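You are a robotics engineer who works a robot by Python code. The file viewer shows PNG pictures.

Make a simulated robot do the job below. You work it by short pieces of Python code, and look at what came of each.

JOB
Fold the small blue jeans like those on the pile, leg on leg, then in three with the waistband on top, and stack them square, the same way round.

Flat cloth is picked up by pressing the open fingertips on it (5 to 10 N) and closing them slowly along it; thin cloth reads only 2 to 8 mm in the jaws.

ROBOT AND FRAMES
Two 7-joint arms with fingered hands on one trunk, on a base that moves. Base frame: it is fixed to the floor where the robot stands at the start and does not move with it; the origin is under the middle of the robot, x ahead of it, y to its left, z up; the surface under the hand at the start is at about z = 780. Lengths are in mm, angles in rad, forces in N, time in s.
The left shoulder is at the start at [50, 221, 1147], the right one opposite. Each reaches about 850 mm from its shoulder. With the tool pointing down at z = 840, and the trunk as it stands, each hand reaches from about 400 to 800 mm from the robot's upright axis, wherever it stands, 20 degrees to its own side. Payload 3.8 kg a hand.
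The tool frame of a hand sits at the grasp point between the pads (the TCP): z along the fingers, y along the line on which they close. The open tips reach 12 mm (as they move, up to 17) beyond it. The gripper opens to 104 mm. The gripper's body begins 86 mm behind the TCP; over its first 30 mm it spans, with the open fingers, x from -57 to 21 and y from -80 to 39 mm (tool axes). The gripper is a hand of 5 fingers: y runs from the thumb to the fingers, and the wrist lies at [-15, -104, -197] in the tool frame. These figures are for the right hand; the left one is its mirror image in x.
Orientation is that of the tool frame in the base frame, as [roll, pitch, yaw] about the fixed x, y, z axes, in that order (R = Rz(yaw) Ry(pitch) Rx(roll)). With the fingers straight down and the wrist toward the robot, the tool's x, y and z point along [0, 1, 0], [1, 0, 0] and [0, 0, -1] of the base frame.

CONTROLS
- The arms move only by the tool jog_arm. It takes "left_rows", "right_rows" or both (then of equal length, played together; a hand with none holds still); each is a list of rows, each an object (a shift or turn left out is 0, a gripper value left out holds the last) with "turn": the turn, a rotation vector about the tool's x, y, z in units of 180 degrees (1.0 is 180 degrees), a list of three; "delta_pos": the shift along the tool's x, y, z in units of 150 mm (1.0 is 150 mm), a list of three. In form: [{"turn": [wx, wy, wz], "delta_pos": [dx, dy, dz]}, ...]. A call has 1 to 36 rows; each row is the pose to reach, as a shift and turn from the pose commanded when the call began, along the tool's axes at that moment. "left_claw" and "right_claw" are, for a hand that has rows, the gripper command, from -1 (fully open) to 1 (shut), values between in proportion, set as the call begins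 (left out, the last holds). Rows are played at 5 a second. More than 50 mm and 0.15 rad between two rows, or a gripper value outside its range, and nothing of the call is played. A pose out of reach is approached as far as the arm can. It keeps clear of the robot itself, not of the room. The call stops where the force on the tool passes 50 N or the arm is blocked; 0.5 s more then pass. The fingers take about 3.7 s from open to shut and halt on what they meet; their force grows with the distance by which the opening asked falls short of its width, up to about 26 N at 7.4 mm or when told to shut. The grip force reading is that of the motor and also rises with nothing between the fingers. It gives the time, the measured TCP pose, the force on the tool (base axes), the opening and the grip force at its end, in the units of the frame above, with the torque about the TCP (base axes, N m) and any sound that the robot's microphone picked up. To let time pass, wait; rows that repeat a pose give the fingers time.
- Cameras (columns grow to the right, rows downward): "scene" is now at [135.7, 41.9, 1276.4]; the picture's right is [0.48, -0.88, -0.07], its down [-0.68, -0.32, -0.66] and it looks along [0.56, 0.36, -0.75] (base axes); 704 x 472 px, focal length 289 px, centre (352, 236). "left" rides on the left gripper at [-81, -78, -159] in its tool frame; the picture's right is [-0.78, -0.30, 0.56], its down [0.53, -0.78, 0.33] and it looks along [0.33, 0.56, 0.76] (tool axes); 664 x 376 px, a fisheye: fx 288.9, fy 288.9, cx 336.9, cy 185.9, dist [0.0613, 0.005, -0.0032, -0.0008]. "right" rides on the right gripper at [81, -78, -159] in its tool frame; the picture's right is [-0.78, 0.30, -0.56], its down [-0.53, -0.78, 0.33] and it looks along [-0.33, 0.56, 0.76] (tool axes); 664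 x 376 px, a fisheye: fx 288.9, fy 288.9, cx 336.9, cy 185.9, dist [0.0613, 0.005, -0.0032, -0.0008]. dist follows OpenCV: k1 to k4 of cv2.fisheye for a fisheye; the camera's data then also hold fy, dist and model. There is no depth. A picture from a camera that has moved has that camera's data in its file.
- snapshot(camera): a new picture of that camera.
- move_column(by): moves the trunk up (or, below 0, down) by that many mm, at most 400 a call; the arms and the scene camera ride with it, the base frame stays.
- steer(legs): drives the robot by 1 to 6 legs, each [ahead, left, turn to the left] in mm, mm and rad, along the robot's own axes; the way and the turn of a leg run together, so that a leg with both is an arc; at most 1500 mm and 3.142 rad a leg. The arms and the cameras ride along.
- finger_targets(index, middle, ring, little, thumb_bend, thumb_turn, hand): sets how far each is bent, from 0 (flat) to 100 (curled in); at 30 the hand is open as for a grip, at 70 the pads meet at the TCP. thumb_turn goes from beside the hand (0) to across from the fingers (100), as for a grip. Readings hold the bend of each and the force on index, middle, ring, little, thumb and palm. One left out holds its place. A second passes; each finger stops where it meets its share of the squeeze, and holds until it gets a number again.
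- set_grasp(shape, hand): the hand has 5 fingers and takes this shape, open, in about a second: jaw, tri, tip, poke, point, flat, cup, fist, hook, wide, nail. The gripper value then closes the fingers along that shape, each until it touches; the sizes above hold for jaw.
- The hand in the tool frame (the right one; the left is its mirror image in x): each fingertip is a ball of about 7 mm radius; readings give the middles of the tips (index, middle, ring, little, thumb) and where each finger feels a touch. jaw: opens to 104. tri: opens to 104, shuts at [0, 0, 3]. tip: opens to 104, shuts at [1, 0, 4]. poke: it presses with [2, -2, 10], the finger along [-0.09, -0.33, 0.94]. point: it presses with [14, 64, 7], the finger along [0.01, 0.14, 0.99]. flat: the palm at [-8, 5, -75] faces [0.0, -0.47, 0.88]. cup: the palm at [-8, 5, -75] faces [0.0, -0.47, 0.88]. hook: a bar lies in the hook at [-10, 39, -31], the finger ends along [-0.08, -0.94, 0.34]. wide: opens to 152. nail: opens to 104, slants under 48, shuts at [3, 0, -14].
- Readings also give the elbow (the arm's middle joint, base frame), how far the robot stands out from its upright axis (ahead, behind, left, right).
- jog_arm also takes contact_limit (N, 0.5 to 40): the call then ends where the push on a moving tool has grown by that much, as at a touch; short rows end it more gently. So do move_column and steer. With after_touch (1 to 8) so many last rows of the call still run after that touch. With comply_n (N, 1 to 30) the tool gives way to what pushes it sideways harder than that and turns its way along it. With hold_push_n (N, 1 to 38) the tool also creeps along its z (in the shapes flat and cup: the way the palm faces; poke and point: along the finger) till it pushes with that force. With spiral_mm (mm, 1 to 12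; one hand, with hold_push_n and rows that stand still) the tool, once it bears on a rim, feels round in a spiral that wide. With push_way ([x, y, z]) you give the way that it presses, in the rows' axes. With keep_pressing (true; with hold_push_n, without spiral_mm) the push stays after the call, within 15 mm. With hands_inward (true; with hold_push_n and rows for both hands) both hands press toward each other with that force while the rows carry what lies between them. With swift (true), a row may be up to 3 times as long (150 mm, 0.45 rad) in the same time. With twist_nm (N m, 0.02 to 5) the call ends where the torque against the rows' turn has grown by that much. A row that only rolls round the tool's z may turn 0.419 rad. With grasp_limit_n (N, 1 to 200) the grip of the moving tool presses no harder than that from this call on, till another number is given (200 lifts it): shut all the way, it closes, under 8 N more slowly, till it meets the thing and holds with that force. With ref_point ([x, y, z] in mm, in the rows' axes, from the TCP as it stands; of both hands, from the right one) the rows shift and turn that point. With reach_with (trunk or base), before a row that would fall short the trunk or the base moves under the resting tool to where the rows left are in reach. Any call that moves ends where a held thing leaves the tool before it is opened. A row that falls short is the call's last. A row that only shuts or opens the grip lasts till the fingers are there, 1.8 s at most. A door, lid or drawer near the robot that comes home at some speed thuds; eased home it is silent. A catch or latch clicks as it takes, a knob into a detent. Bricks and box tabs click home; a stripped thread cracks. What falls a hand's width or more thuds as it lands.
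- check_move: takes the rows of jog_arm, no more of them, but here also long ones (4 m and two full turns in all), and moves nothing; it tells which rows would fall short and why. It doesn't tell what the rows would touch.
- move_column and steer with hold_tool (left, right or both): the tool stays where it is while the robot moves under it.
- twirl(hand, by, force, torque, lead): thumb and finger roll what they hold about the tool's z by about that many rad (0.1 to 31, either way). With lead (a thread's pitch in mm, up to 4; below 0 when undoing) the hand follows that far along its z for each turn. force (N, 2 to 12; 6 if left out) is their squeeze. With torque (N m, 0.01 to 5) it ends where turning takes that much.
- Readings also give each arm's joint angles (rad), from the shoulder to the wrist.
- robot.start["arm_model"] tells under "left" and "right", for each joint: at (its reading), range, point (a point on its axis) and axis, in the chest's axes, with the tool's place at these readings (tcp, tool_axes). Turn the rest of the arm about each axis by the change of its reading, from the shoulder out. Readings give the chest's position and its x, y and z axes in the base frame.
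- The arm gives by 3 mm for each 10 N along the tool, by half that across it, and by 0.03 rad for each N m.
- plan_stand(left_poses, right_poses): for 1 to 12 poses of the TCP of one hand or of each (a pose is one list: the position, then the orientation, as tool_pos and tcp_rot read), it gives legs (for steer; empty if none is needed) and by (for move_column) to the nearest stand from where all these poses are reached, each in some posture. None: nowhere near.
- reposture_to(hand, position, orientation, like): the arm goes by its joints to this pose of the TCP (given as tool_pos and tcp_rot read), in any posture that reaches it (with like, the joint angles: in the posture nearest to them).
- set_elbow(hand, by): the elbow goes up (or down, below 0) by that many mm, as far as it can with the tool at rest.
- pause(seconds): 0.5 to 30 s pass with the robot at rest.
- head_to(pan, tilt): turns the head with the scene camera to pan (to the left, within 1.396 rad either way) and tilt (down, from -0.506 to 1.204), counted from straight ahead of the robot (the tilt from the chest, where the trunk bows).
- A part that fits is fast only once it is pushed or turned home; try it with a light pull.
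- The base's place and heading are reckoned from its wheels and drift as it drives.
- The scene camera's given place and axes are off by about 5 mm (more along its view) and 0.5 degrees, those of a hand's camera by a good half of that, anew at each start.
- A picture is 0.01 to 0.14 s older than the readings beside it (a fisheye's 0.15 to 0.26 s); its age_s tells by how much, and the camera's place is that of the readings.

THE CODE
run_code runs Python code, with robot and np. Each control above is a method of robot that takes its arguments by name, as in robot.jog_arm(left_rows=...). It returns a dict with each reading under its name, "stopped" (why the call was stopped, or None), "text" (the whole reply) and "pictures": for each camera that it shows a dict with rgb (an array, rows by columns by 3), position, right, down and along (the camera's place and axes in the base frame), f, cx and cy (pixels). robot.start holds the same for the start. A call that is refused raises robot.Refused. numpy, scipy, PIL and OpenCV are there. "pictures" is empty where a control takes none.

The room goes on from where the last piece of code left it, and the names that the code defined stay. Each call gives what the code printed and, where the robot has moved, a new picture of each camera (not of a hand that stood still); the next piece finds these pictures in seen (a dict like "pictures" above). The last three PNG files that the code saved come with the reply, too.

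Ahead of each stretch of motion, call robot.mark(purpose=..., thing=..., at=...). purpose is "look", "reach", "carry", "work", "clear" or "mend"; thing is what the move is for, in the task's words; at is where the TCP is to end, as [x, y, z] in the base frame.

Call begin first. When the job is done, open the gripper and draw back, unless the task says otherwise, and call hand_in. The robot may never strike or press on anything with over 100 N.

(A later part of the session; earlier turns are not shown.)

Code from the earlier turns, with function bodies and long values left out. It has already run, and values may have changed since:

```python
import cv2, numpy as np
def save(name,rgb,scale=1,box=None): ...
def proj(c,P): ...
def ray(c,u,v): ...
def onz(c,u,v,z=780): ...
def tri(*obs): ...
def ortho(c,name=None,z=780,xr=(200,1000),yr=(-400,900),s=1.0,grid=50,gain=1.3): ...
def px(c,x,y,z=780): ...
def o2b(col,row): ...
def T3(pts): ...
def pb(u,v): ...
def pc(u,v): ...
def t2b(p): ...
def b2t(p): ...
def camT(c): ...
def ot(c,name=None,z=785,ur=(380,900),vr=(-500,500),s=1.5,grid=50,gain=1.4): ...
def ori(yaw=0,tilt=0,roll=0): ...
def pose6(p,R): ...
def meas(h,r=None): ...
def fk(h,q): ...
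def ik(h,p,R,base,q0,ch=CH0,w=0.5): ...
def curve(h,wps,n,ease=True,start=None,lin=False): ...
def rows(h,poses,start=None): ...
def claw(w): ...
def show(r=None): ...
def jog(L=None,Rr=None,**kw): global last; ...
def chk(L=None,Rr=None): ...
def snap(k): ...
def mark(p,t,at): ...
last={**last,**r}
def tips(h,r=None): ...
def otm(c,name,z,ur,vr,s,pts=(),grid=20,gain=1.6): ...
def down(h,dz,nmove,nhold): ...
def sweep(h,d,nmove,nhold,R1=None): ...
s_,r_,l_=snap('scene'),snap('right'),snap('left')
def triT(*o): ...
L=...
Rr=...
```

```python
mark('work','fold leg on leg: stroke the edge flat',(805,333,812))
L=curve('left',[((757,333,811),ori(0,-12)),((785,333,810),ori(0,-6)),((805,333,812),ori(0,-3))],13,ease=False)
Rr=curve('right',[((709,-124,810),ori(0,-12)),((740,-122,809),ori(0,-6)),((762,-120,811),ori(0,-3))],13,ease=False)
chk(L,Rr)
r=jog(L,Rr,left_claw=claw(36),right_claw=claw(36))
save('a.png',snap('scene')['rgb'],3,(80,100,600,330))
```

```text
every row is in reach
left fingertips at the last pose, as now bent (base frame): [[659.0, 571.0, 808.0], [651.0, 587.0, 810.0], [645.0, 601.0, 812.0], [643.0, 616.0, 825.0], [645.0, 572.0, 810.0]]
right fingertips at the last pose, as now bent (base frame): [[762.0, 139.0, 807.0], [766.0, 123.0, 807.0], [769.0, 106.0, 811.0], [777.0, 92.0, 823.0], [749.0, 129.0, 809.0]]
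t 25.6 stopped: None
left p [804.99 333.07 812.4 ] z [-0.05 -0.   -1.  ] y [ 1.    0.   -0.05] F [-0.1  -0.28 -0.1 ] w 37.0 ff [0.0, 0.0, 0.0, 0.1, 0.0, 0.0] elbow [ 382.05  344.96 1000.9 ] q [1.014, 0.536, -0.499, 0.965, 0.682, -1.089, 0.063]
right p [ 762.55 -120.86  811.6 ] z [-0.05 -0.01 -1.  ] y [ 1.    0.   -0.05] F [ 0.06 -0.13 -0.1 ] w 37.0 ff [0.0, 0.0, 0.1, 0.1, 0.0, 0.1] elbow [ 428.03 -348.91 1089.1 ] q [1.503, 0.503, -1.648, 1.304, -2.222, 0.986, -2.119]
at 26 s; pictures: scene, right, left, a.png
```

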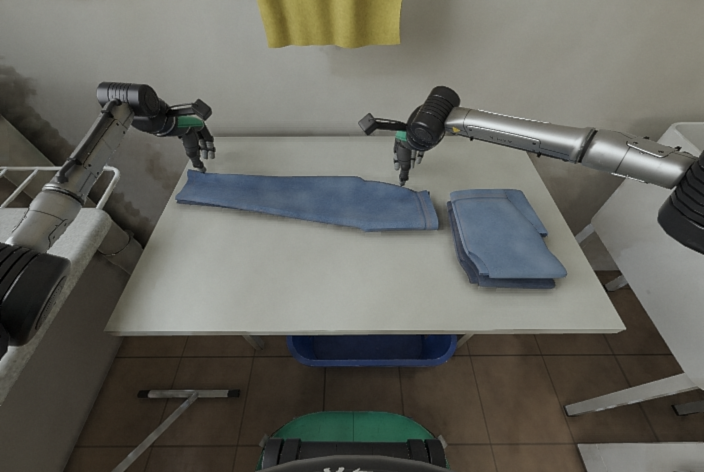

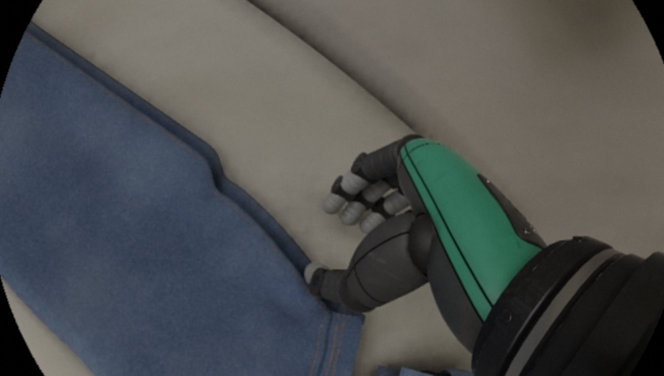

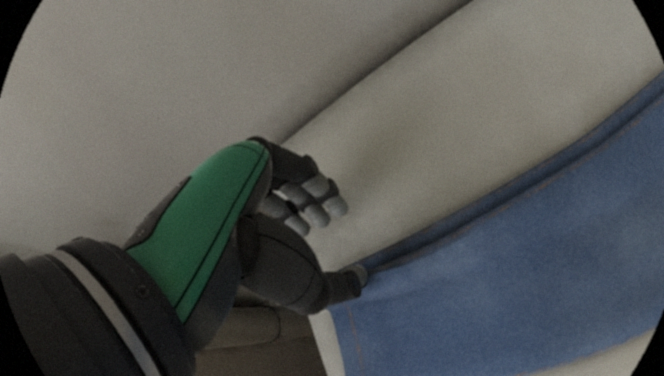

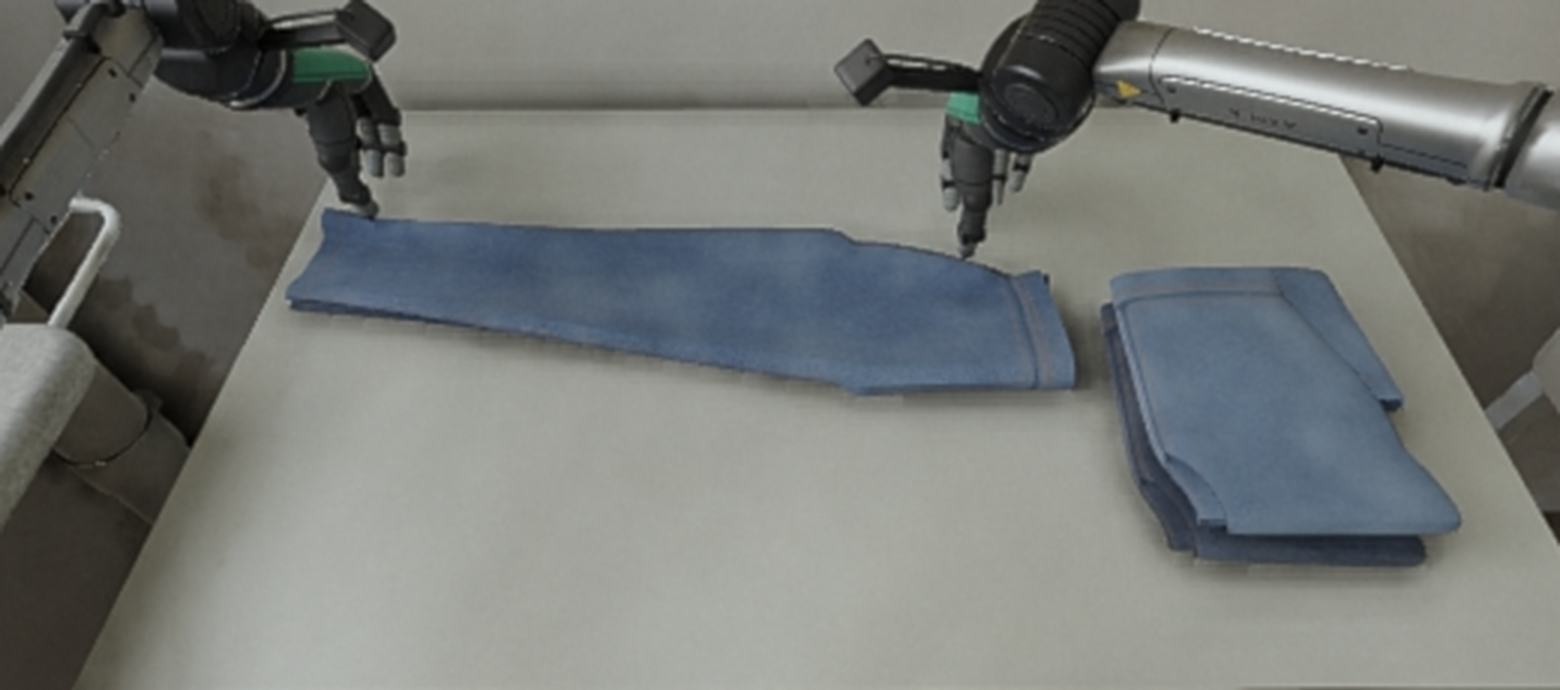

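```python
s_,r_,l_=snap('scene'),snap('right'),snap('left')
ot(s_,'a.png',z=790,ur=(560,840),vr=(-260,440),s=2.2,grid=20)
ot(l_,'b.png',z=788,ur=(560,840),vr=(-60,440),s=3,grid=20,gain=1.8)
ot(r_,'c.png',z=788,ur=(560,840),vr=(-260,240),s=3,grid=20,gain=1.8)
```

```text
at 26 s; pictures: a.png, b.png, c.png
```

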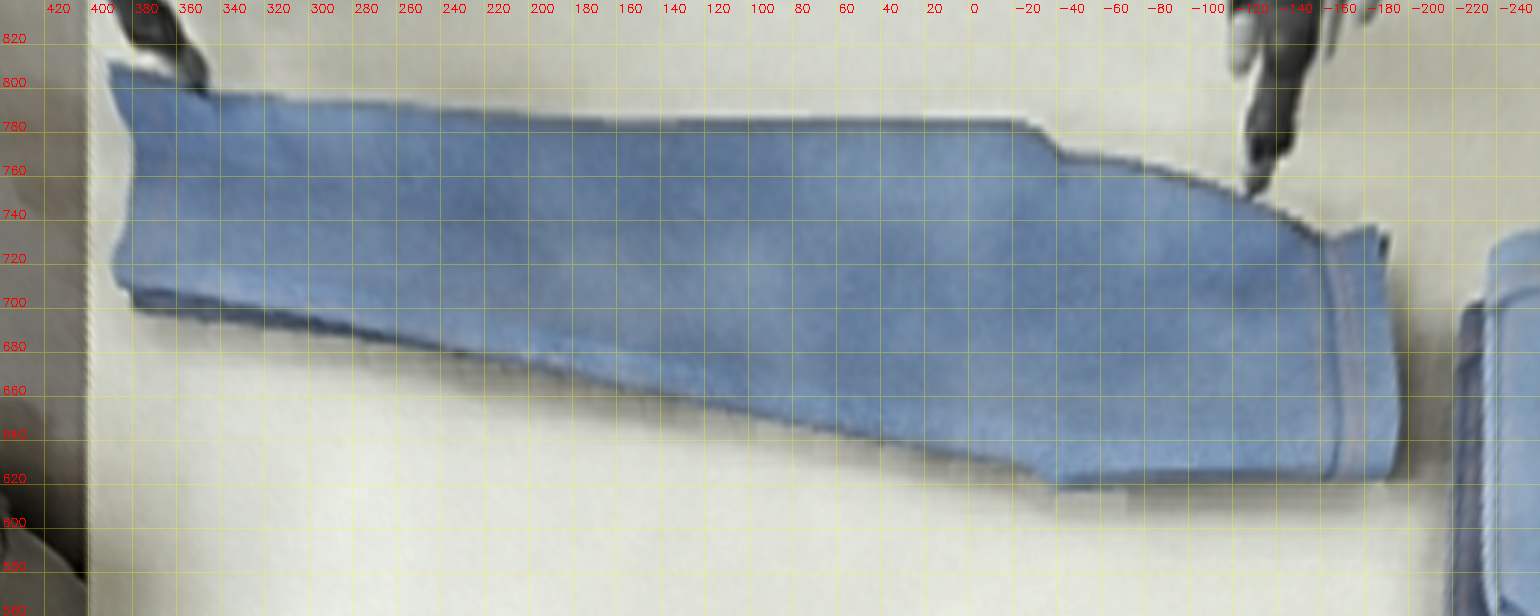

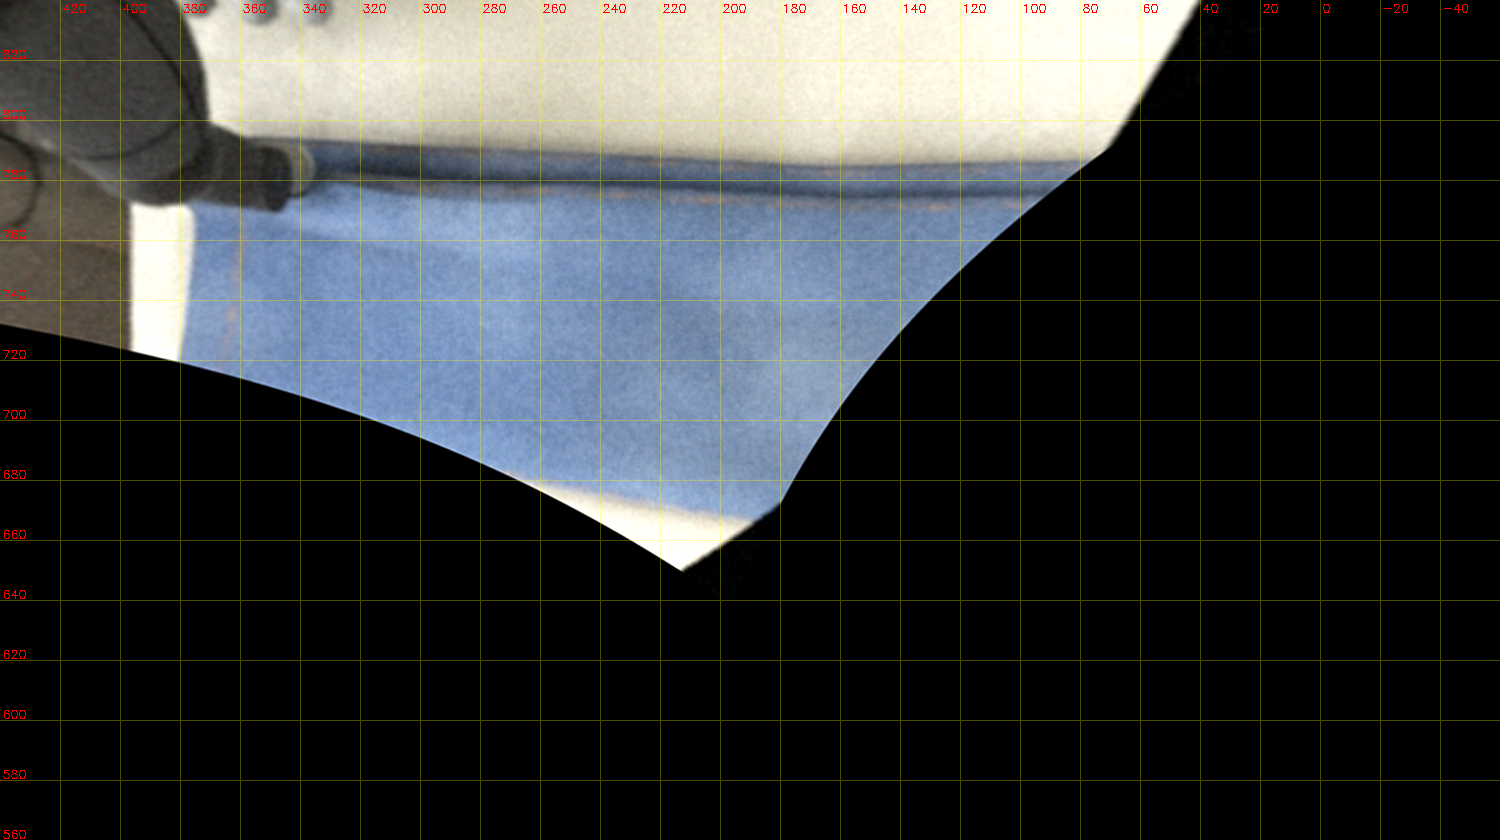

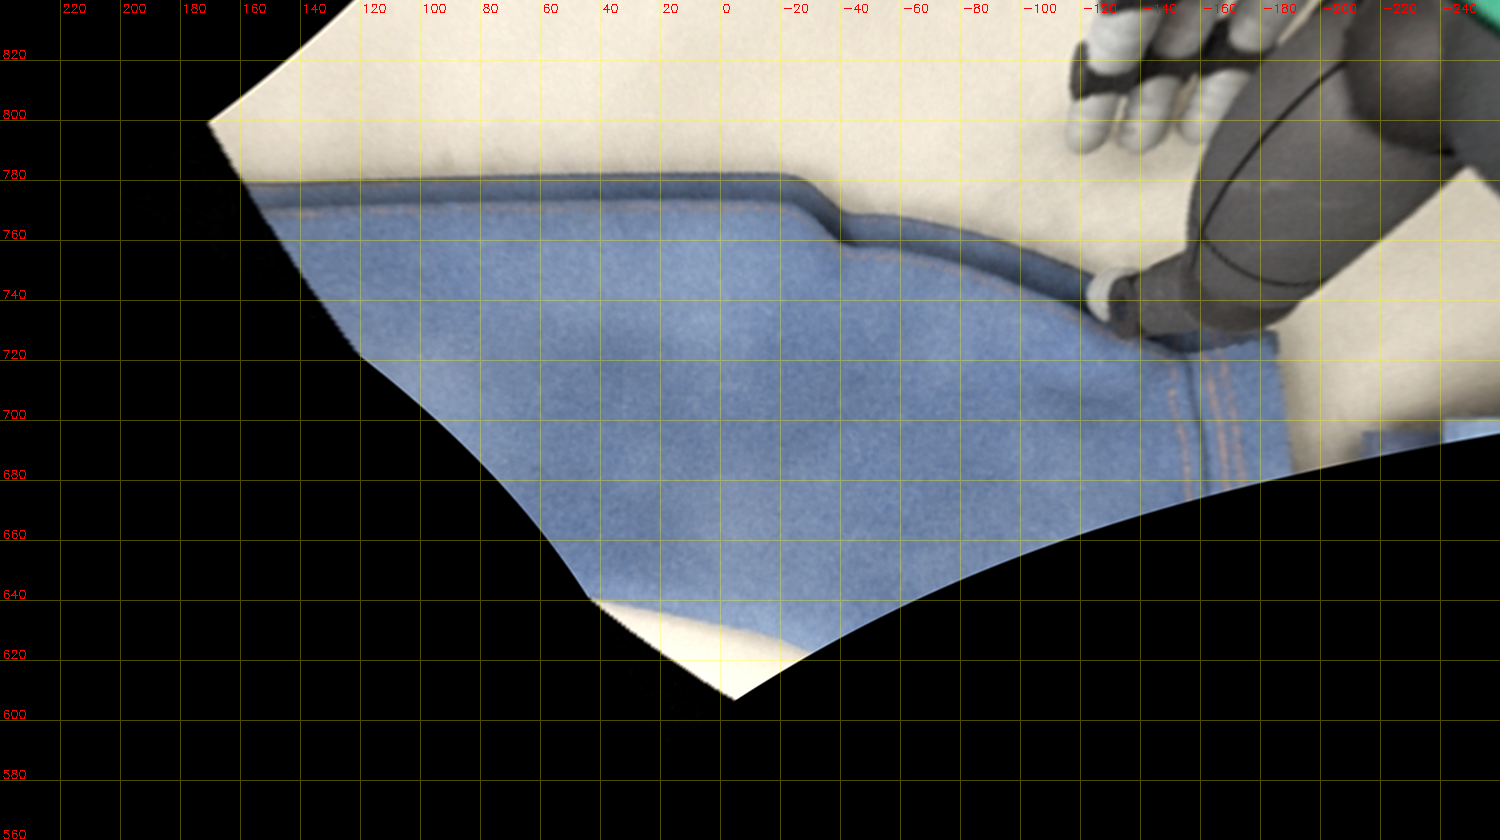

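```python
print(b2t(list(last['robot x, y, heading'][:2])+[0]), last['chest position'])
print(last['text'][-700:])
Hs=[((741,362,792),ori(-90)),((741,380,830),ori(-90)),((743,240,900),ori(-90,-10)),((745,125,812),ori(-90,-25)),((745,60,815),ori(-90,-3))]
Hs2=[((741,362,792),ori(90)),((741,380,830),ori(90)),((743,240,900),ori(90,10)),((745,125,812),ori(90,25)),((745,60,815),ori(90,3))]
Ws=[((700,-140,850),ori(45)),((675,-165,792),ori(90)),((675,20,950),ori(90,-10)),((675,190,825),ori(90,-25)),((690,260,830),ori(90,-3)),((705,215,800),ori(90)),((690,0,1040),ori(45)),((520,-308,1040),ori(0)),((685,-308,840),ori(0))]
qR=np.array(last['right_joint angles']);qF=qR+[0,0,0,0,np.pi,-2*qR[5],np.pi]
for base in [(160,55,0),(160,55,0.2)]:
  for nm,h,poses,q in [('H-90','left',Hs,last['left_joint angles']),('H+90','left',Hs2,last['left_joint angles']),('W same','right',Ws,qR),('W flip','right',Ws,qF)]:
    q=np.array(q);print(base,nm)
    for p,R in poses:
        q,e,el=ik(h,p,R,base,q);print('   ',p,round(e,1),q,el)
```

```text
[116.72 -14.06   0.  ] [123.3, 30.0, 1152.6]
00.0]
right_finger forces: [0.0, 0.0, 0.1, 0.1, 0.0, 0.1]
right_fingertips: [[6.2, 25.3, 3.7], [-10.9, 25.2, 4.7], [-27.6, 24.6, -0.3], [-42.0, 27.1, -12.1], [0.1, -25.5, 2.7]]
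right_joint angles: [1.503, 0.503, -1.648, 1.304, -2.222, 0.986, -2.119]
right_elbow: [517.8, -191.9, 1089.1]
left joints allow a turn about the tool's z of: [0.524, -1.222]
right joints allow a turn about the tool's z of: [1.222, -0.524]
trunk travel left (down, up): [-225.0, 231.0]
robot x, y, heading: [115.0, 24.4, 0.327]
stands out: [750.0, 390.0, 430.0, 410.0]
chest position: [123.3, 30.0, 1152.6]
chest axes: [[0.9383, 0.316, -0.1406], [-0.3192, 0.9477, 0.0], [0.1332, 0.0449, 0.9901]]
head pan, tilt: [0.0, 0.801]
(160, 55, 0) H-90
    (741, 362, 792) 0.0 [ 1.04  0.5  -0.37  0.74  1.23 -1.67 -1.67] [ 432.7   405.83 1006.41]
    (741, 380, 830) 0.0 [ 1.08  0.54 -0.35  0.78  1.25 -1.74 -1.64] [ 433.76  416.76 1019.12]
    (743, 240, 900) 0.0 [ 1.1   0.38 -0.47  1.17  1.12 -1.8  -1.16] [ 451.35  373.01 1010.81]
    (745, 125, 812) 0.0 [ 1.13  0.1  -0.74  0.95  0.84 -1.62 -1.03] [ 467.27  284.51 1005.94]
    (745, 60, 815) 0.0 [ 1.05  0.06 -0.58  0.96  1.02 -1.48 -1.12] [456.19 277.59 987.24]
(160, 55, 0) H+90
    (741, 362, 792) 0.0 [ 0.84  0.3  -0.49  1.24 -0.11 -1.93  1.72] [412.82 350.77 948.48]
    (741, 380, 830) 0.0 [ 0.85  0.29 -0.37  1.3  -0.21 -1.99  1.59] [414.54 349.07 949.61]
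    (743, 240, 900) 0.0 [ 0.92 -0.36 -0.06  1.16 -1.13 -1.99  1.39] [422.98 172.9  973.62]
    (745, 125, 812) 16.9 [ 1.34 -0.38 -1.55  0.29  0.48 -1.94  2.21] [ 452.89  140.16 1054.  ]
    (745, 60, 815) 7.1 [ 1.45 -0.38 -1.57  0.32  0.86 -1.81  2.27] [ 461.16  140.15 1079.34]
(160, 55, 0) W same
    (700, -140, 850) 16.8 [ 2.18  0.89 -2.47  1.84 -1.57  0.35 -2.98] [ 396.98 -381.5  1216.71]
    (675, -165, 792) 106.1 [ 2.    0.91 -2.55  1.87 -2.31  0.07 -2.98] [ 400.82 -386.92 1178.92]
    (675, 20, 950) 93.2 [ 2.49  0.38 -2.48  2.   -1.57  0.29 -2.98] [ 425.27 -257.61 1324.88]
    (675, 190, 825) 77.3 [ 1.94 -0.1  -2.17  1.39 -1.57  0.72 -2.98] [ 494.81 -112.53 1195.73]
    (690, 260, 830) 71.1 [ 1.9  -0.11 -2.21  1.32 -1.57  0.31 -2.98] [ 496.17 -109.9  1183.13]
    (705, 215, 800) 70.4 [ 1.92 -0.07 -2.37  1.37 -1.57  0.1  -2.98] [ 498.35 -125.77 1186.73]
    (690, 0, 1040) 0.0 [ 2.46  0.63 -2.22  1.79 -1.13  0.68 -2.97] [ 405.95 -319.64 1302.99]
    (520, -308, 1040) 0.0 [ 2.37  1.96 -1.78  2.43 -1.72  1.45 -2.66] [ 147.79 -447.24 1091.53]
    (685, -308, 840) 0.0 [ 1.85  1.37 -2.05  1.87 -2.11  0.71 -2.37] [ 295.41 -446.81 1145.71]
(160, 55, 0) W flip
    (700, -140, 850) 0.0 [ 1.43  1.07 -1.5   1.76  1.48 -0.77 -0.13] [ 369.42 -408.48 1102.82]
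    (675, -165, 792) 0.0 [ 1.23  0.93 -1.33  1.38  1.96 -1.14 -1.33] [ 389.23 -382.21 1061.66]
    (675, 20, 950) 0.0 [ 1.61  0.55 -1.4   1.5   1.76 -1.31 -0.65] [ 473.51 -294.09 1126.71]
    (675, 190, 825) 0.0 [ 1.53 -0.22 -1.61  0.75  1.57 -1.27 -0.62] [ 484.03  -73.8  1095.1 ]
    (690, 260, 830) 0.0 [ 1.43 -0.24 -1.44  0.65  1.68 -1.03 -0.83] [ 477.29  -68.01 1074.72]
    (705, 215, 800) 0.0 [ 1.36 -0.09 -1.42  0.75  1.7  -0.99 -0.92] [ 482.33 -110.63 1052.01]
    (690, 0, 1040) 0.0 [ 1.62  0.73 -1.2   1.79  1.4  -1.26  0.26] [ 446.1  -340.24 1135.48]
    (520, -308, 1040) 0.0 [ 1.76  1.97 -1.26  2.43  1.53 -1.24  0.5 ] [ 122.01 -445.82 1152.51]
    (685, -308, 840) 0.0 [ 1.39  1.39 -1.54  1.87  1.01 -0.78  0.71] [ 288.07 -447.86 1122.68]
(160, 55, 0.2) H-90
    (741, 362, 792) 10.6 [ 1.36  0.13 -0.32  0.19  0.97 -1.56 -1.89] [ 436.61  366.64 1074.46]
    (741, 380, 830) 8.7 [ 1.42  0.16 -0.29  0.19  0.94 -1.63 -1.88] [ 437.85  375.43 1091.97]
    (743, 240, 900) 0.0 [ 1.26  0.   -0.39  0.8   0.85 -1.79 -1.36] [ 436.3   326.2  1043.89]
    (745, 125, 812) 0.0 [ 1.39 -0.36 -0.59  0.26  0.65 -1.44 -1.3 ] [ 444.9   218.25 1085.03]
    (745, 60, 815) 0.0 [ 1.33 -0.34 -0.41  0.29  0.84 -1.37 -1.41] [ 443.19  226.25 1071.25]
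(160, 55, 0.2) H+90
    (741, 362, 792) 0.0 [ 1.05  0.07 -0.69  0.91 -0.07 -1.8   1.74] [405.38 332.53 986.38]
    (741, 380, 830) 0.0 [ 1.08  0.12 -0.67  0.99 -0.05 -1.88  1.68] [406.56 348.28 994.06]
    (743, 240, 900) 0.0 [ 1.57 -0.08 -1.55  0.79  0.78 -1.99  2.13] [ 455.78  285.74 1106.01]
    (745, 125, 812) 50.8 [ 1.33 -0.38 -1.57  0.58  0.44 -1.92  2.23] [ 428.72  196.36 1050.34]
    (745, 60, 815) 42.4 [ 1.43 -0.38 -1.57  0.6   0.83 -1.76  2.33] [ 437.27  198.09 1075.79]
(160, 55, 0.2) W same
    (700, -140, 850) 13.9 [ 2.31  1.31 -2.55  1.98 -1.74  0.52 -2.98] [ 396.   -405.98 1179.  ]
    (675, -165, 792) 113.5 [ 1.99  1.26 -2.55  1.98 -2.42  0.19 -2.98] [ 412.88 -397.71 1153.17]
    (675, 20, 950) 84.0 [ 2.55  0.67 -2.55  2.12 -1.6   0.46 -2.98] [ 461.63 -280.29 1308.93]
    (675, 190, 825) 60.6 [ 1.94  0.15 -2.17  1.51 -1.57  0.78 -2.98] [ 539.91 -114.35 1197.75]
    (690, 260, 830) 55.1 [ 1.92  0.14 -2.22  1.45 -1.57  0.34 -2.98] [ 540.67 -112.21 1191.39]
    (705, 215, 800) 55.0 [ 1.97  0.18 -2.42  1.5  -1.57  0.11 -2.98] [ 540.93 -126.29 1199.33]
    (690, 0, 1040) 0.0 [ 2.69  0.89 -2.45  1.98 -1.24  0.71 -2.86] [ 423.71 -336.17 1298.9 ]
    (520, -308, 1040) 2.0 [ 2.45  2.3  -1.65  2.49 -1.72  1.66 -2.79] [ 177.6  -409.44 1029.26]
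    (685, -308, 840) 0.0 [ 2.24  1.81 -2.36  2.   -2.17  0.82 -2.5 ] [ 280.68 -440.71 1105.21]
(160, 55, 0.2) W flip
    (700, -140, 850) 0.0 [ 1.47  1.41 -1.61  1.93  1.49 -0.69 -0.08] [ 380.92 -415.11 1128.63]
    (675, -165, 792) 0.0 [ 1.26  1.28 -1.48  1.58  2.11 -1.   -1.36] [ 407.65 -396.76 1101.05]
    (675, 20, 950) 0.0 [ 1.68  0.89 -1.49  1.72  1.81 -1.23 -0.57] [ 497.06 -314.76 1143.86]
    (675, 190, 825) 0.0 [ 1.59  0.15 -1.69  1.12  1.6  -1.2  -0.41] [ 540.76 -108.72 1107.25]
    (690, 260, 830) 0.0 [ 1.47  0.16 -1.54  1.07  1.68 -0.93 -0.58] [ 535.65 -112.68 1077.75]
    (705, 215, 800) 0.0 [ 1.39  0.3  -1.51  1.13  1.71 -0.88 -0.71] [ 532.58 -153.37 1057.5 ]
    (690, 0, 1040) 0.0 [ 1.7   1.07 -1.29  1.98  1.46 -1.21  0.35] [ 462.35 -357.3  1153.88]
    (520, -308, 1040) 2.0 [ 1.85  2.35 -1.27  2.49  1.61 -1.28  0.37] [ 118.44 -411.85 1131.32]
    (685, -308, 840) 0.0 [ 1.54  1.73 -1.75  2.    1.   -0.71  0.75] [ 293.23 -442.3  1145.22]
at 26 s; pictures: none, as the robot has not moved
```

```python
mark('reach','hems of the jeans',(741,357,860))
L=curve('left',[((803,333,845),ori(-8,0)),((698,288,868),ori(-90,3))],16)
Rr=curve('right',[((762,-122,850),ori(0,0)),((650,-215,940),ori(0,0))],16)
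chk(L,Rr)
r=jog(L,Rr,left_claw=claw(50),right_claw=claw(50))
r=robot.steer(legs=[[43,69,0]]);last={**last,**r};show();print(b2t(list(last['robot x, y, heading'][:2])+[0]),last['robot x, y, heading'])
s_,r_,l_=snap('scene'),snap('right'),snap('left')
otm(l_,'a.png',786,(620,860),(180,480),4,tips('left'))
ot(s_,'b.png',z=790,ur=(440,840),vr=(-440,440),s=1.7,grid=20)
```

```text
every row is in reach
left fingertips at the last pose, as now bent (base frame): [[570.0, 473.0, 865.0], [586.0, 478.0, 865.0], [602.0, 484.0, 869.0], [617.0, 486.0, 881.0], [559.0, 524.0, 863.0]]
right fingertips at the last pose, as now bent (base frame): [[706.0, 21.0, 936.0], [711.0, 5.0, 936.0], [716.0, -11.0, 940.0], [723.0, -24.0, 952.0], [659.0, -1.0, 937.0]]
t 29.4 stopped: None
left p [698.16 288.18 867.5 ] z [ 0.   -0.05 -1.  ] y [-0.   -1.    0.05] F [ 0.41 -0.35  0.2 ] w 49.6 ff [0.0, 0.0, 0.1, 0.1, 0.0, 0.0] elbow [ 387.54  361.05 1027.9 ] q [1.108, 0.593, -0.457, 0.881, 1.428, -1.74, -1.522]
right p [ 649.45 -214.12  940.4 ] z [-0.  0. -1.] y [ 1. -0. -0.] F [ 0.16  0.16 -0.1 ] w 49.2 ff [0.0, 0.1, 0.0, 0.1, 0.0, 0.0] elbow [ 327.62 -476.19 1144.9 ] q [1.698, 1.079, -1.583, 2.019, -2.133, 1.192, -2.087]
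t 31.1 stopped: None
left p [740.84 356.56 868.3 ] z [ 0.   -0.05 -1.  ] y [-0.   -1.    0.05] F [-0.13 -0.06  0.1 ] w 49.6 ff [0.0, 0.1, 0.1, 0.1, 0.1, 0.1] elbow [ 431.34  430.84 1027.9 ] q [1.107, 0.593, -0.457, 0.885, 1.426, -1.74, -1.518]
right p [ 692.54 -146.09  939.7 ] z [-0. -0. -1.] y [ 1. -0. -0.] F [ 0.03 -0.22  0.1 ] w 49.2 ff [0.0, 0.0, 0.0, 0.0, 0.1, 0.1] elbow [ 372.33 -407.13 1145.1 ] q [1.698, 1.075, -1.585, 2.019, -2.14, 1.196, -2.086]
[158.68  55.93   0.  ] [132.1, 104.2, 0.322]
at 31 s; pictures: scene, right, left, a.png, b.png
```

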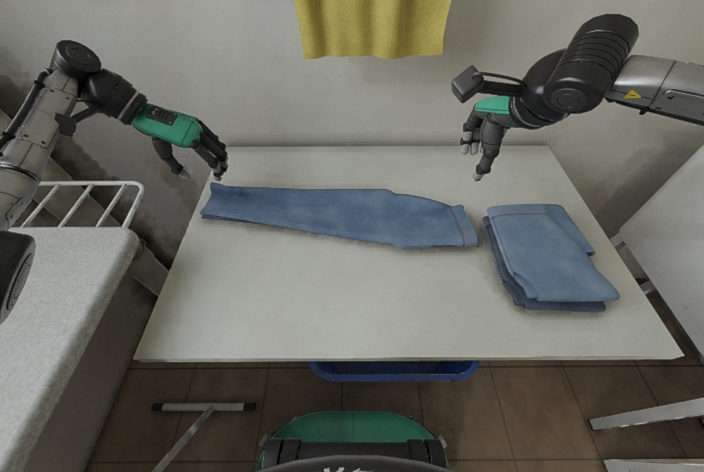

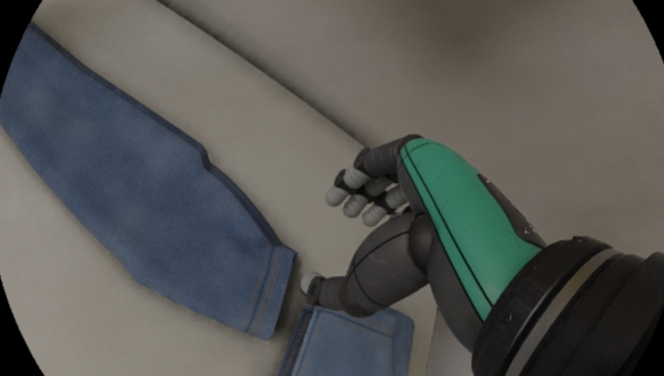

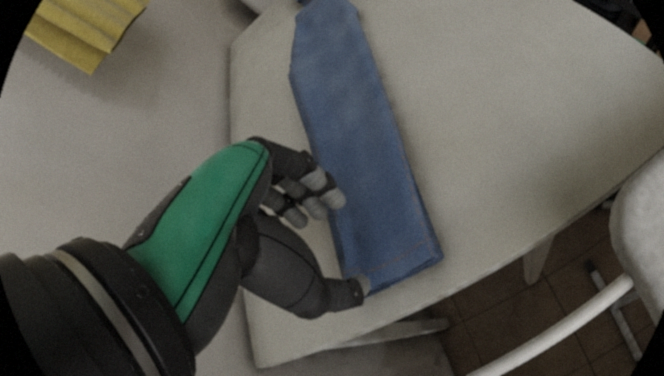

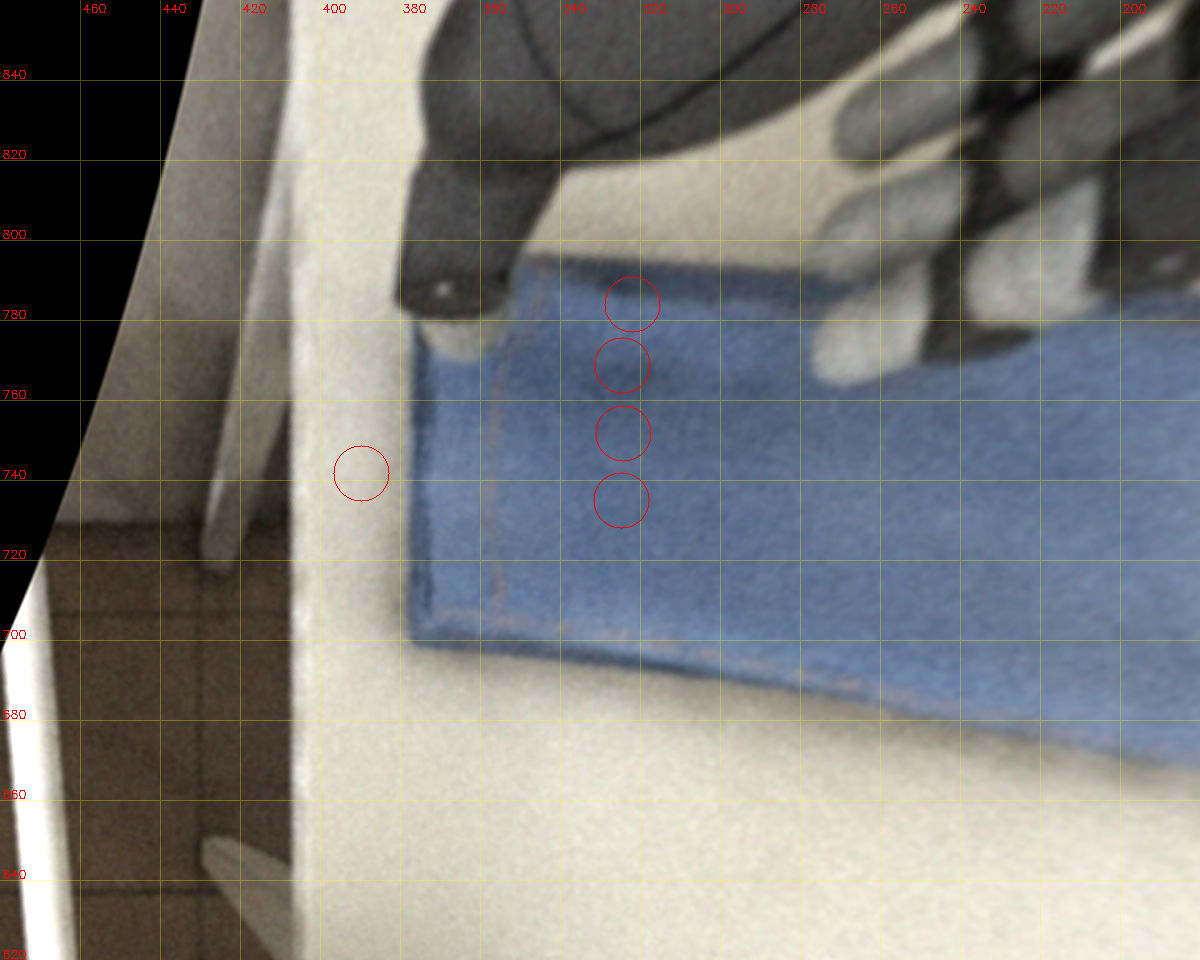

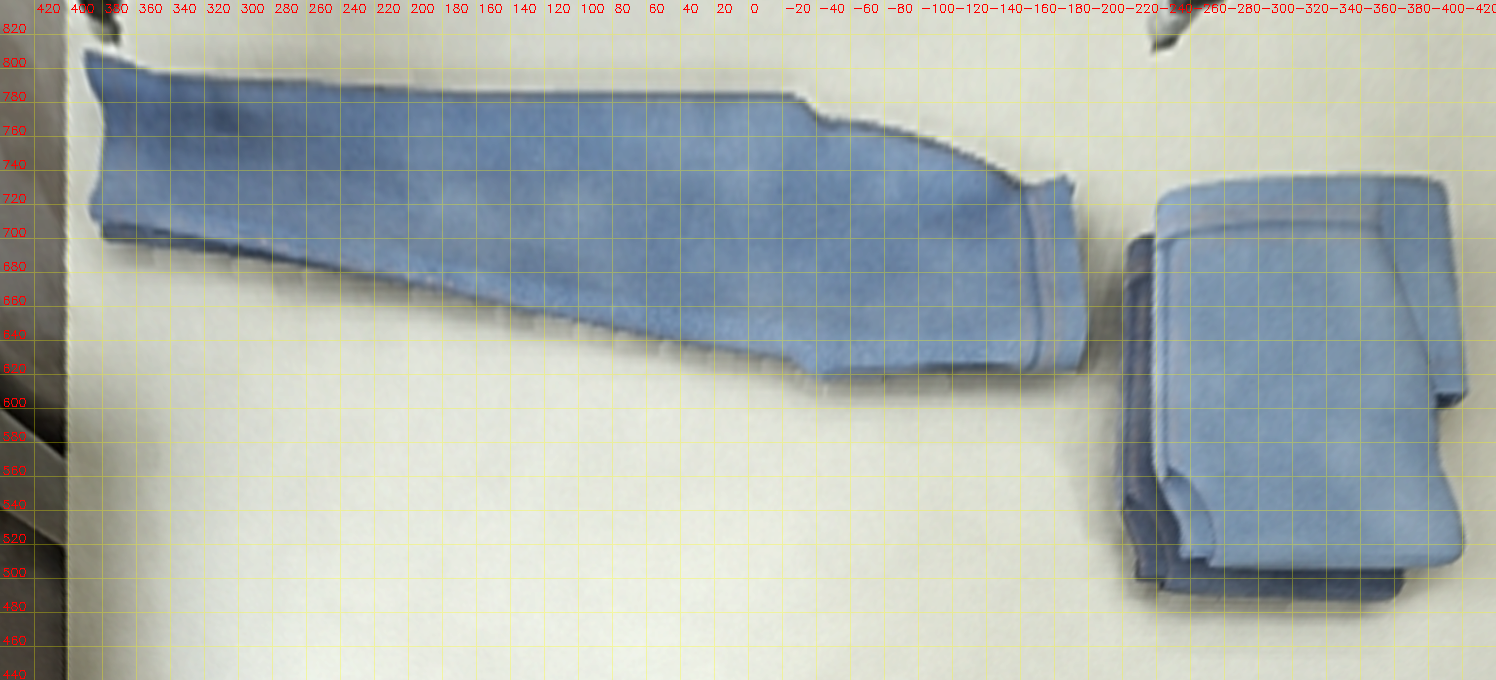

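```python
mark('reach','hems of the jeans',(742,356,793))
r=jog(sweep('left',(1,1,-45),5,8,ori(-90,3)),None,hold_push_n=7)
print(b2t(r['left_torque']));print(tips('left'))
save('a.png',snap('left')['rgb'],4,(240,130,500,360))
```

```text
t 33.9 stopped: None
left p [742.33 356.9  791.6 ] z [ 0.   -0.06 -1.  ] y [-0.   -1.    0.06] F [-1.29  0.23  4.6 ] w 49.6 ff [0.1, 0.0, 0.0, 0.1, 0.1, 0.0] elbow [ 434.65  412.7  1014.1 ] q [1.075, 0.525, -0.476, 0.695, 1.382, -1.63, -1.689]
right p [ 692.74 -145.21  939.7 ] z [-0. -0. -1.] y [ 1. -0. -0.] F [0.03 0.09 0.  ] w 49.2 ff [0.0, 0.0, 0.0, 0.0, 0.0, 0.0] elbow [ 372.33 -407.13 1145.1 ] q [1.698, 1.075, -1.585, 2.019, -2.14, 1.194, -2.086]
[-0.11 -0.08  0.  ]
[[736.34 325.05 789.54]
 [753.84 324.62 790.05]
 [770.12 324.63 792.83]
 [785.35 322.27 805.35]
 [743.15 389.96 786.46]]
at 34 s; pictures: scene, left, a.png
```

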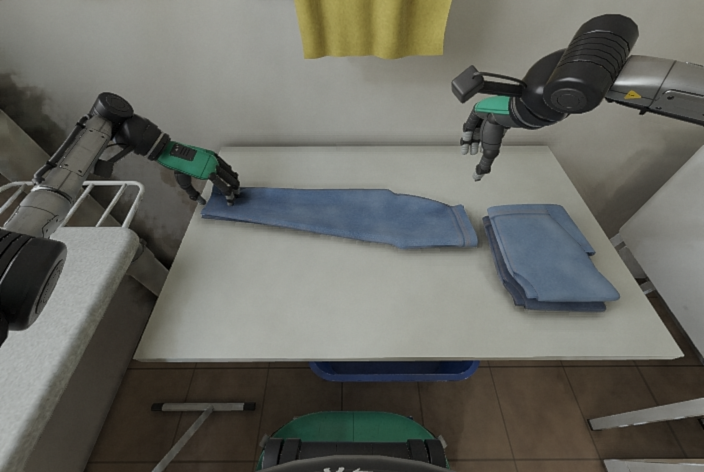

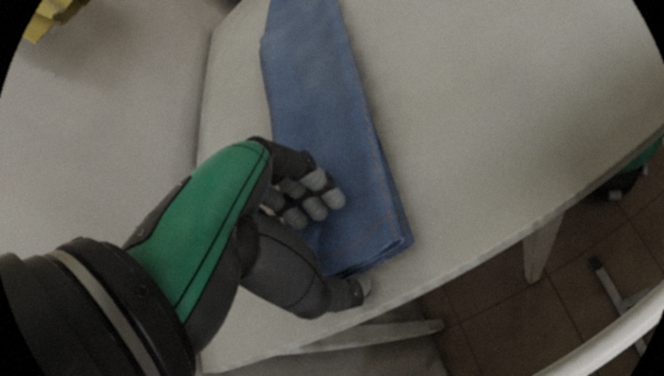

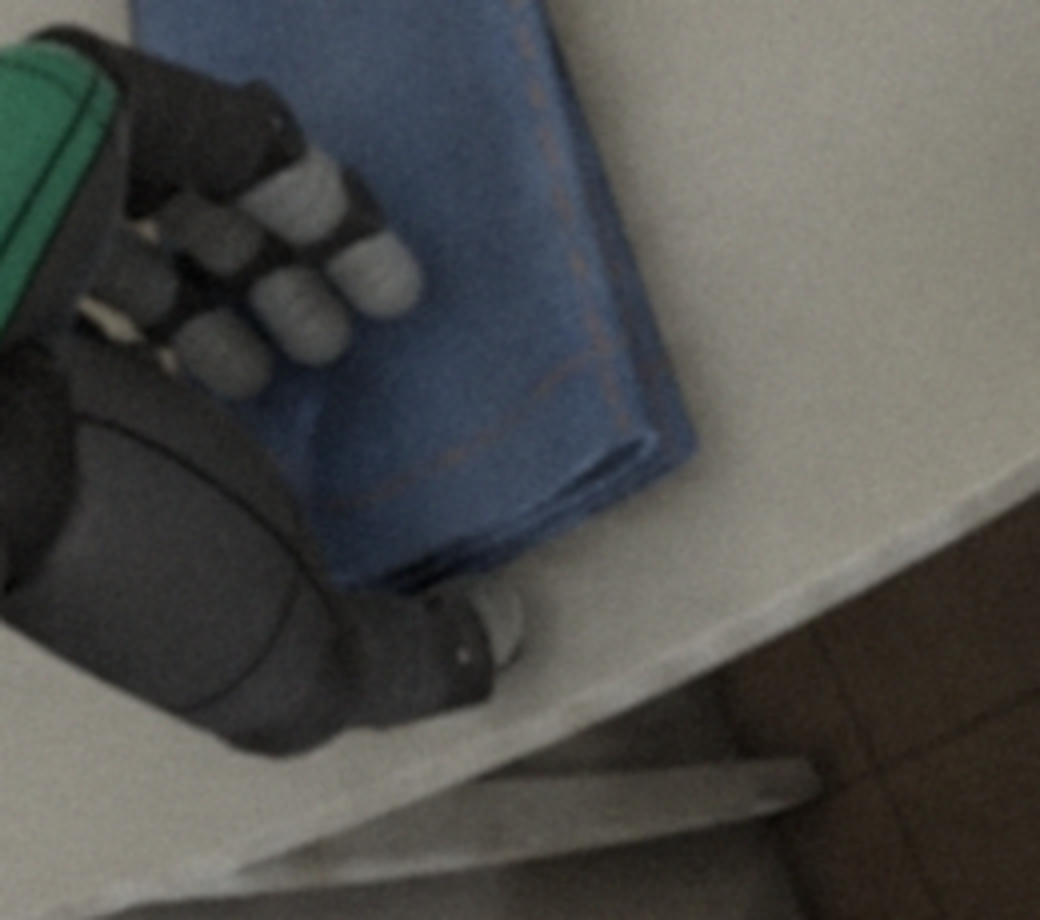

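```python
mark('work','pinch the hems of both legs',(742,337,792))
p,R=meas('left')
L=[(p+np.array([0,-20,0])*min(1,(i+1)/9),ori(-90,4+2*min(1,(i+1)/6))) for i in range(13)]
r=jog(L,None,left_claw=1,hold_push_n=7)
print(b2t(r['left_torque']));print(tips('left'))
save('a.png',snap('left')['rgb'],4,(240,110,500,340));save('b.png',snap('scene')['rgb'],6,(150,140,330,260))
```

```text
t 37.0 stopped: None
left p [742.59 335.99 792.8 ] z [-0.   -0.1  -0.99] y [ 0.   -0.99  0.1 ] F [ 0.16 -0.16  8.6 ] w 0.0 ff [0.0, 0.0, 0.1, 0.0, 0.0, 0.1] elbow [ 434.84  407.35 1008.9 ] q [1.058, 0.503, -0.456, 0.71, 1.405, -1.628, -1.663]
right p [ 692.45 -145.43  939.9 ] z [-0. -0. -1.] y [ 1. -0. -0.] F [-0.16  0.16  0.  ] w 49.2 ff [0.0, 0.1, 0.1, 0.1, 0.1, 0.0] elbow [ 372.33 -407.13 1145.1 ] q [1.698, 1.075, -1.585, 2.019, -2.14, 1.194, -2.086]
[-0.01 -0.06 -0.02]
[[735.69 328.   788.62]
 [753.4  328.26 789.76]
 [770.69 334.25 792.83]
 [783.91 335.01 804.69]
 [744.66 344.58 790.29]]
at 37 s; pictures: scene, left, a.png, b.png
```

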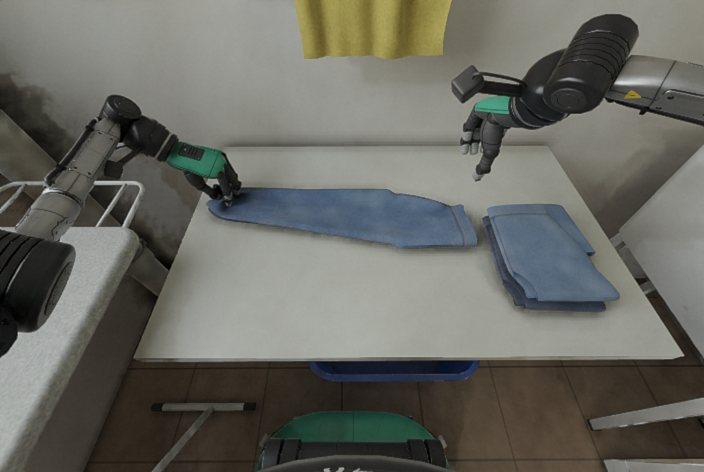

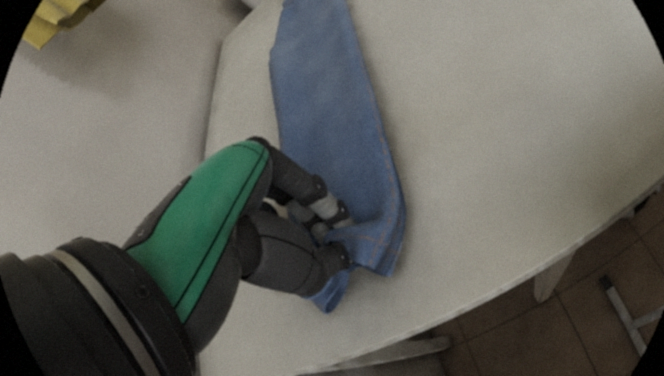

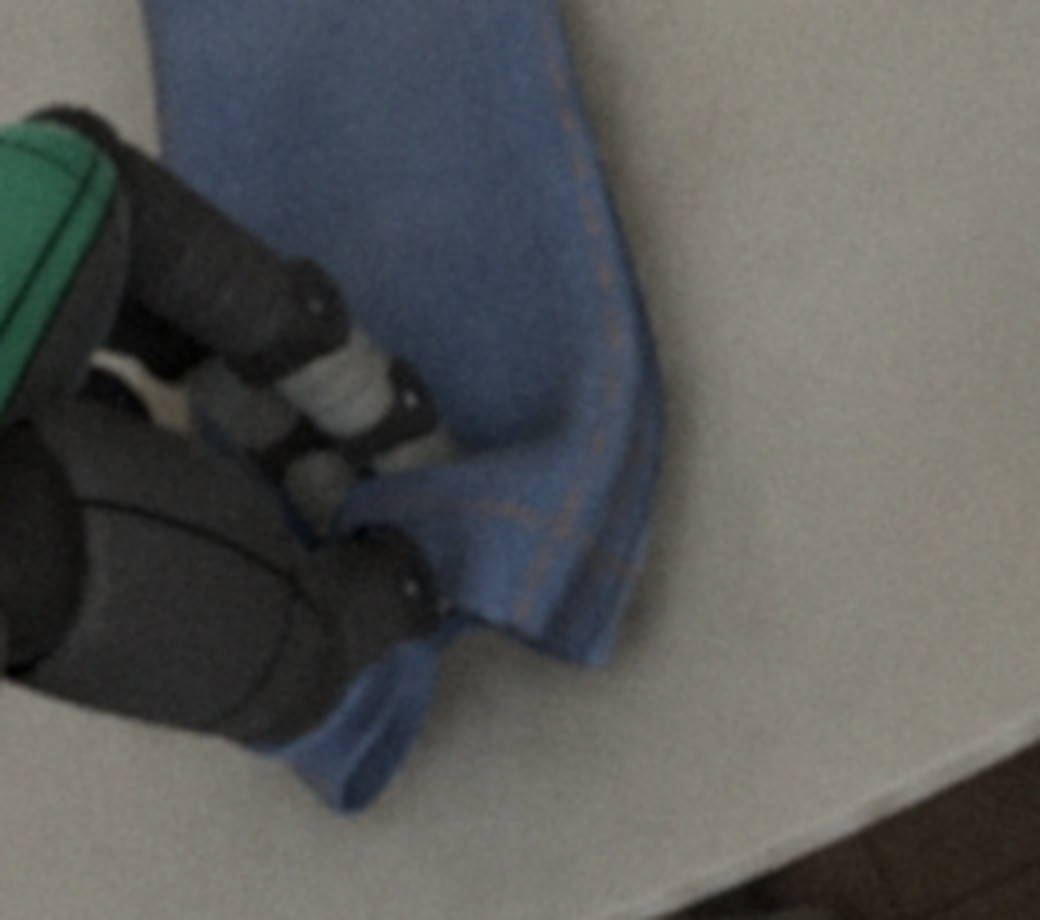

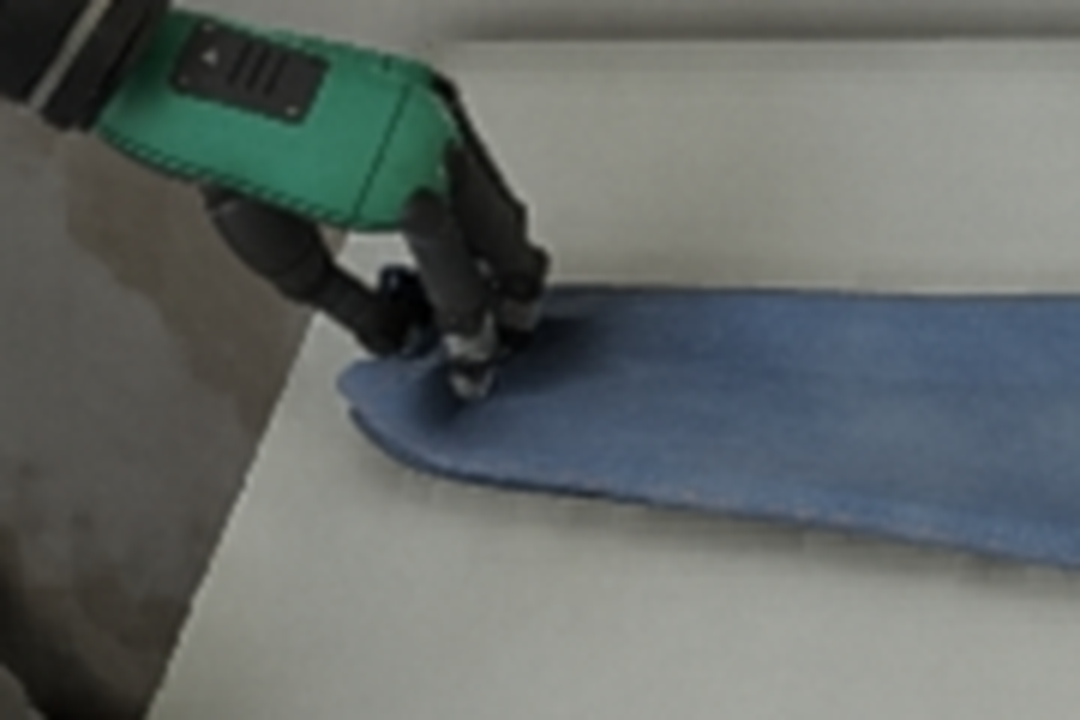

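```python
mark('work','fold the hems over (first of three)',(742,330,860))
L=curve('left',[((742,352,808),ori(-90,4)),((742,356,825),ori(-90,2)),((742,330,860),ori(-90,-3))],10)
r=jog(L,None)
s_=snap('scene')
save('a.png',snap('left')['rgb'],3,(200,0,560,376));save('b.png',s_['rgb'],4,(140,120,520,290))
ot(s_,'c.png',z=790,ur=(560,840),vr=(-260,440),s=2.2,grid=20)
```

```text
t 39.4 stopped: None
left p [742.36 330.68 855.5 ] z [-0.    0.05 -1.  ] y [ 0.   -1.   -0.05] F [ 0.47 -0.16 -0.3 ] w 0.0 ff [0.0, 0.1, 0.0, 0.0, 0.1, 0.0] elbow [ 430.13  421.74 1015.9 ] q [1.072, 0.56, -0.487, 0.998, 1.33, -1.705, -1.415]
right p [ 693.31 -145.09  939.5 ] z [-0. -0. -1.] y [ 1. -0. -0.] F [-0.03  0.22  0.  ] w 49.2 ff [0.1, 0.0, 0.0, 0.1, 0.0, 0.0] elbow [ 372.33 -407.13 1145.1 ] q [1.698, 1.075, -1.585, 2.019, -2.138, 1.196, -2.086]
at 39 s; pictures: scene, left, a.png, b.png, c.png
```

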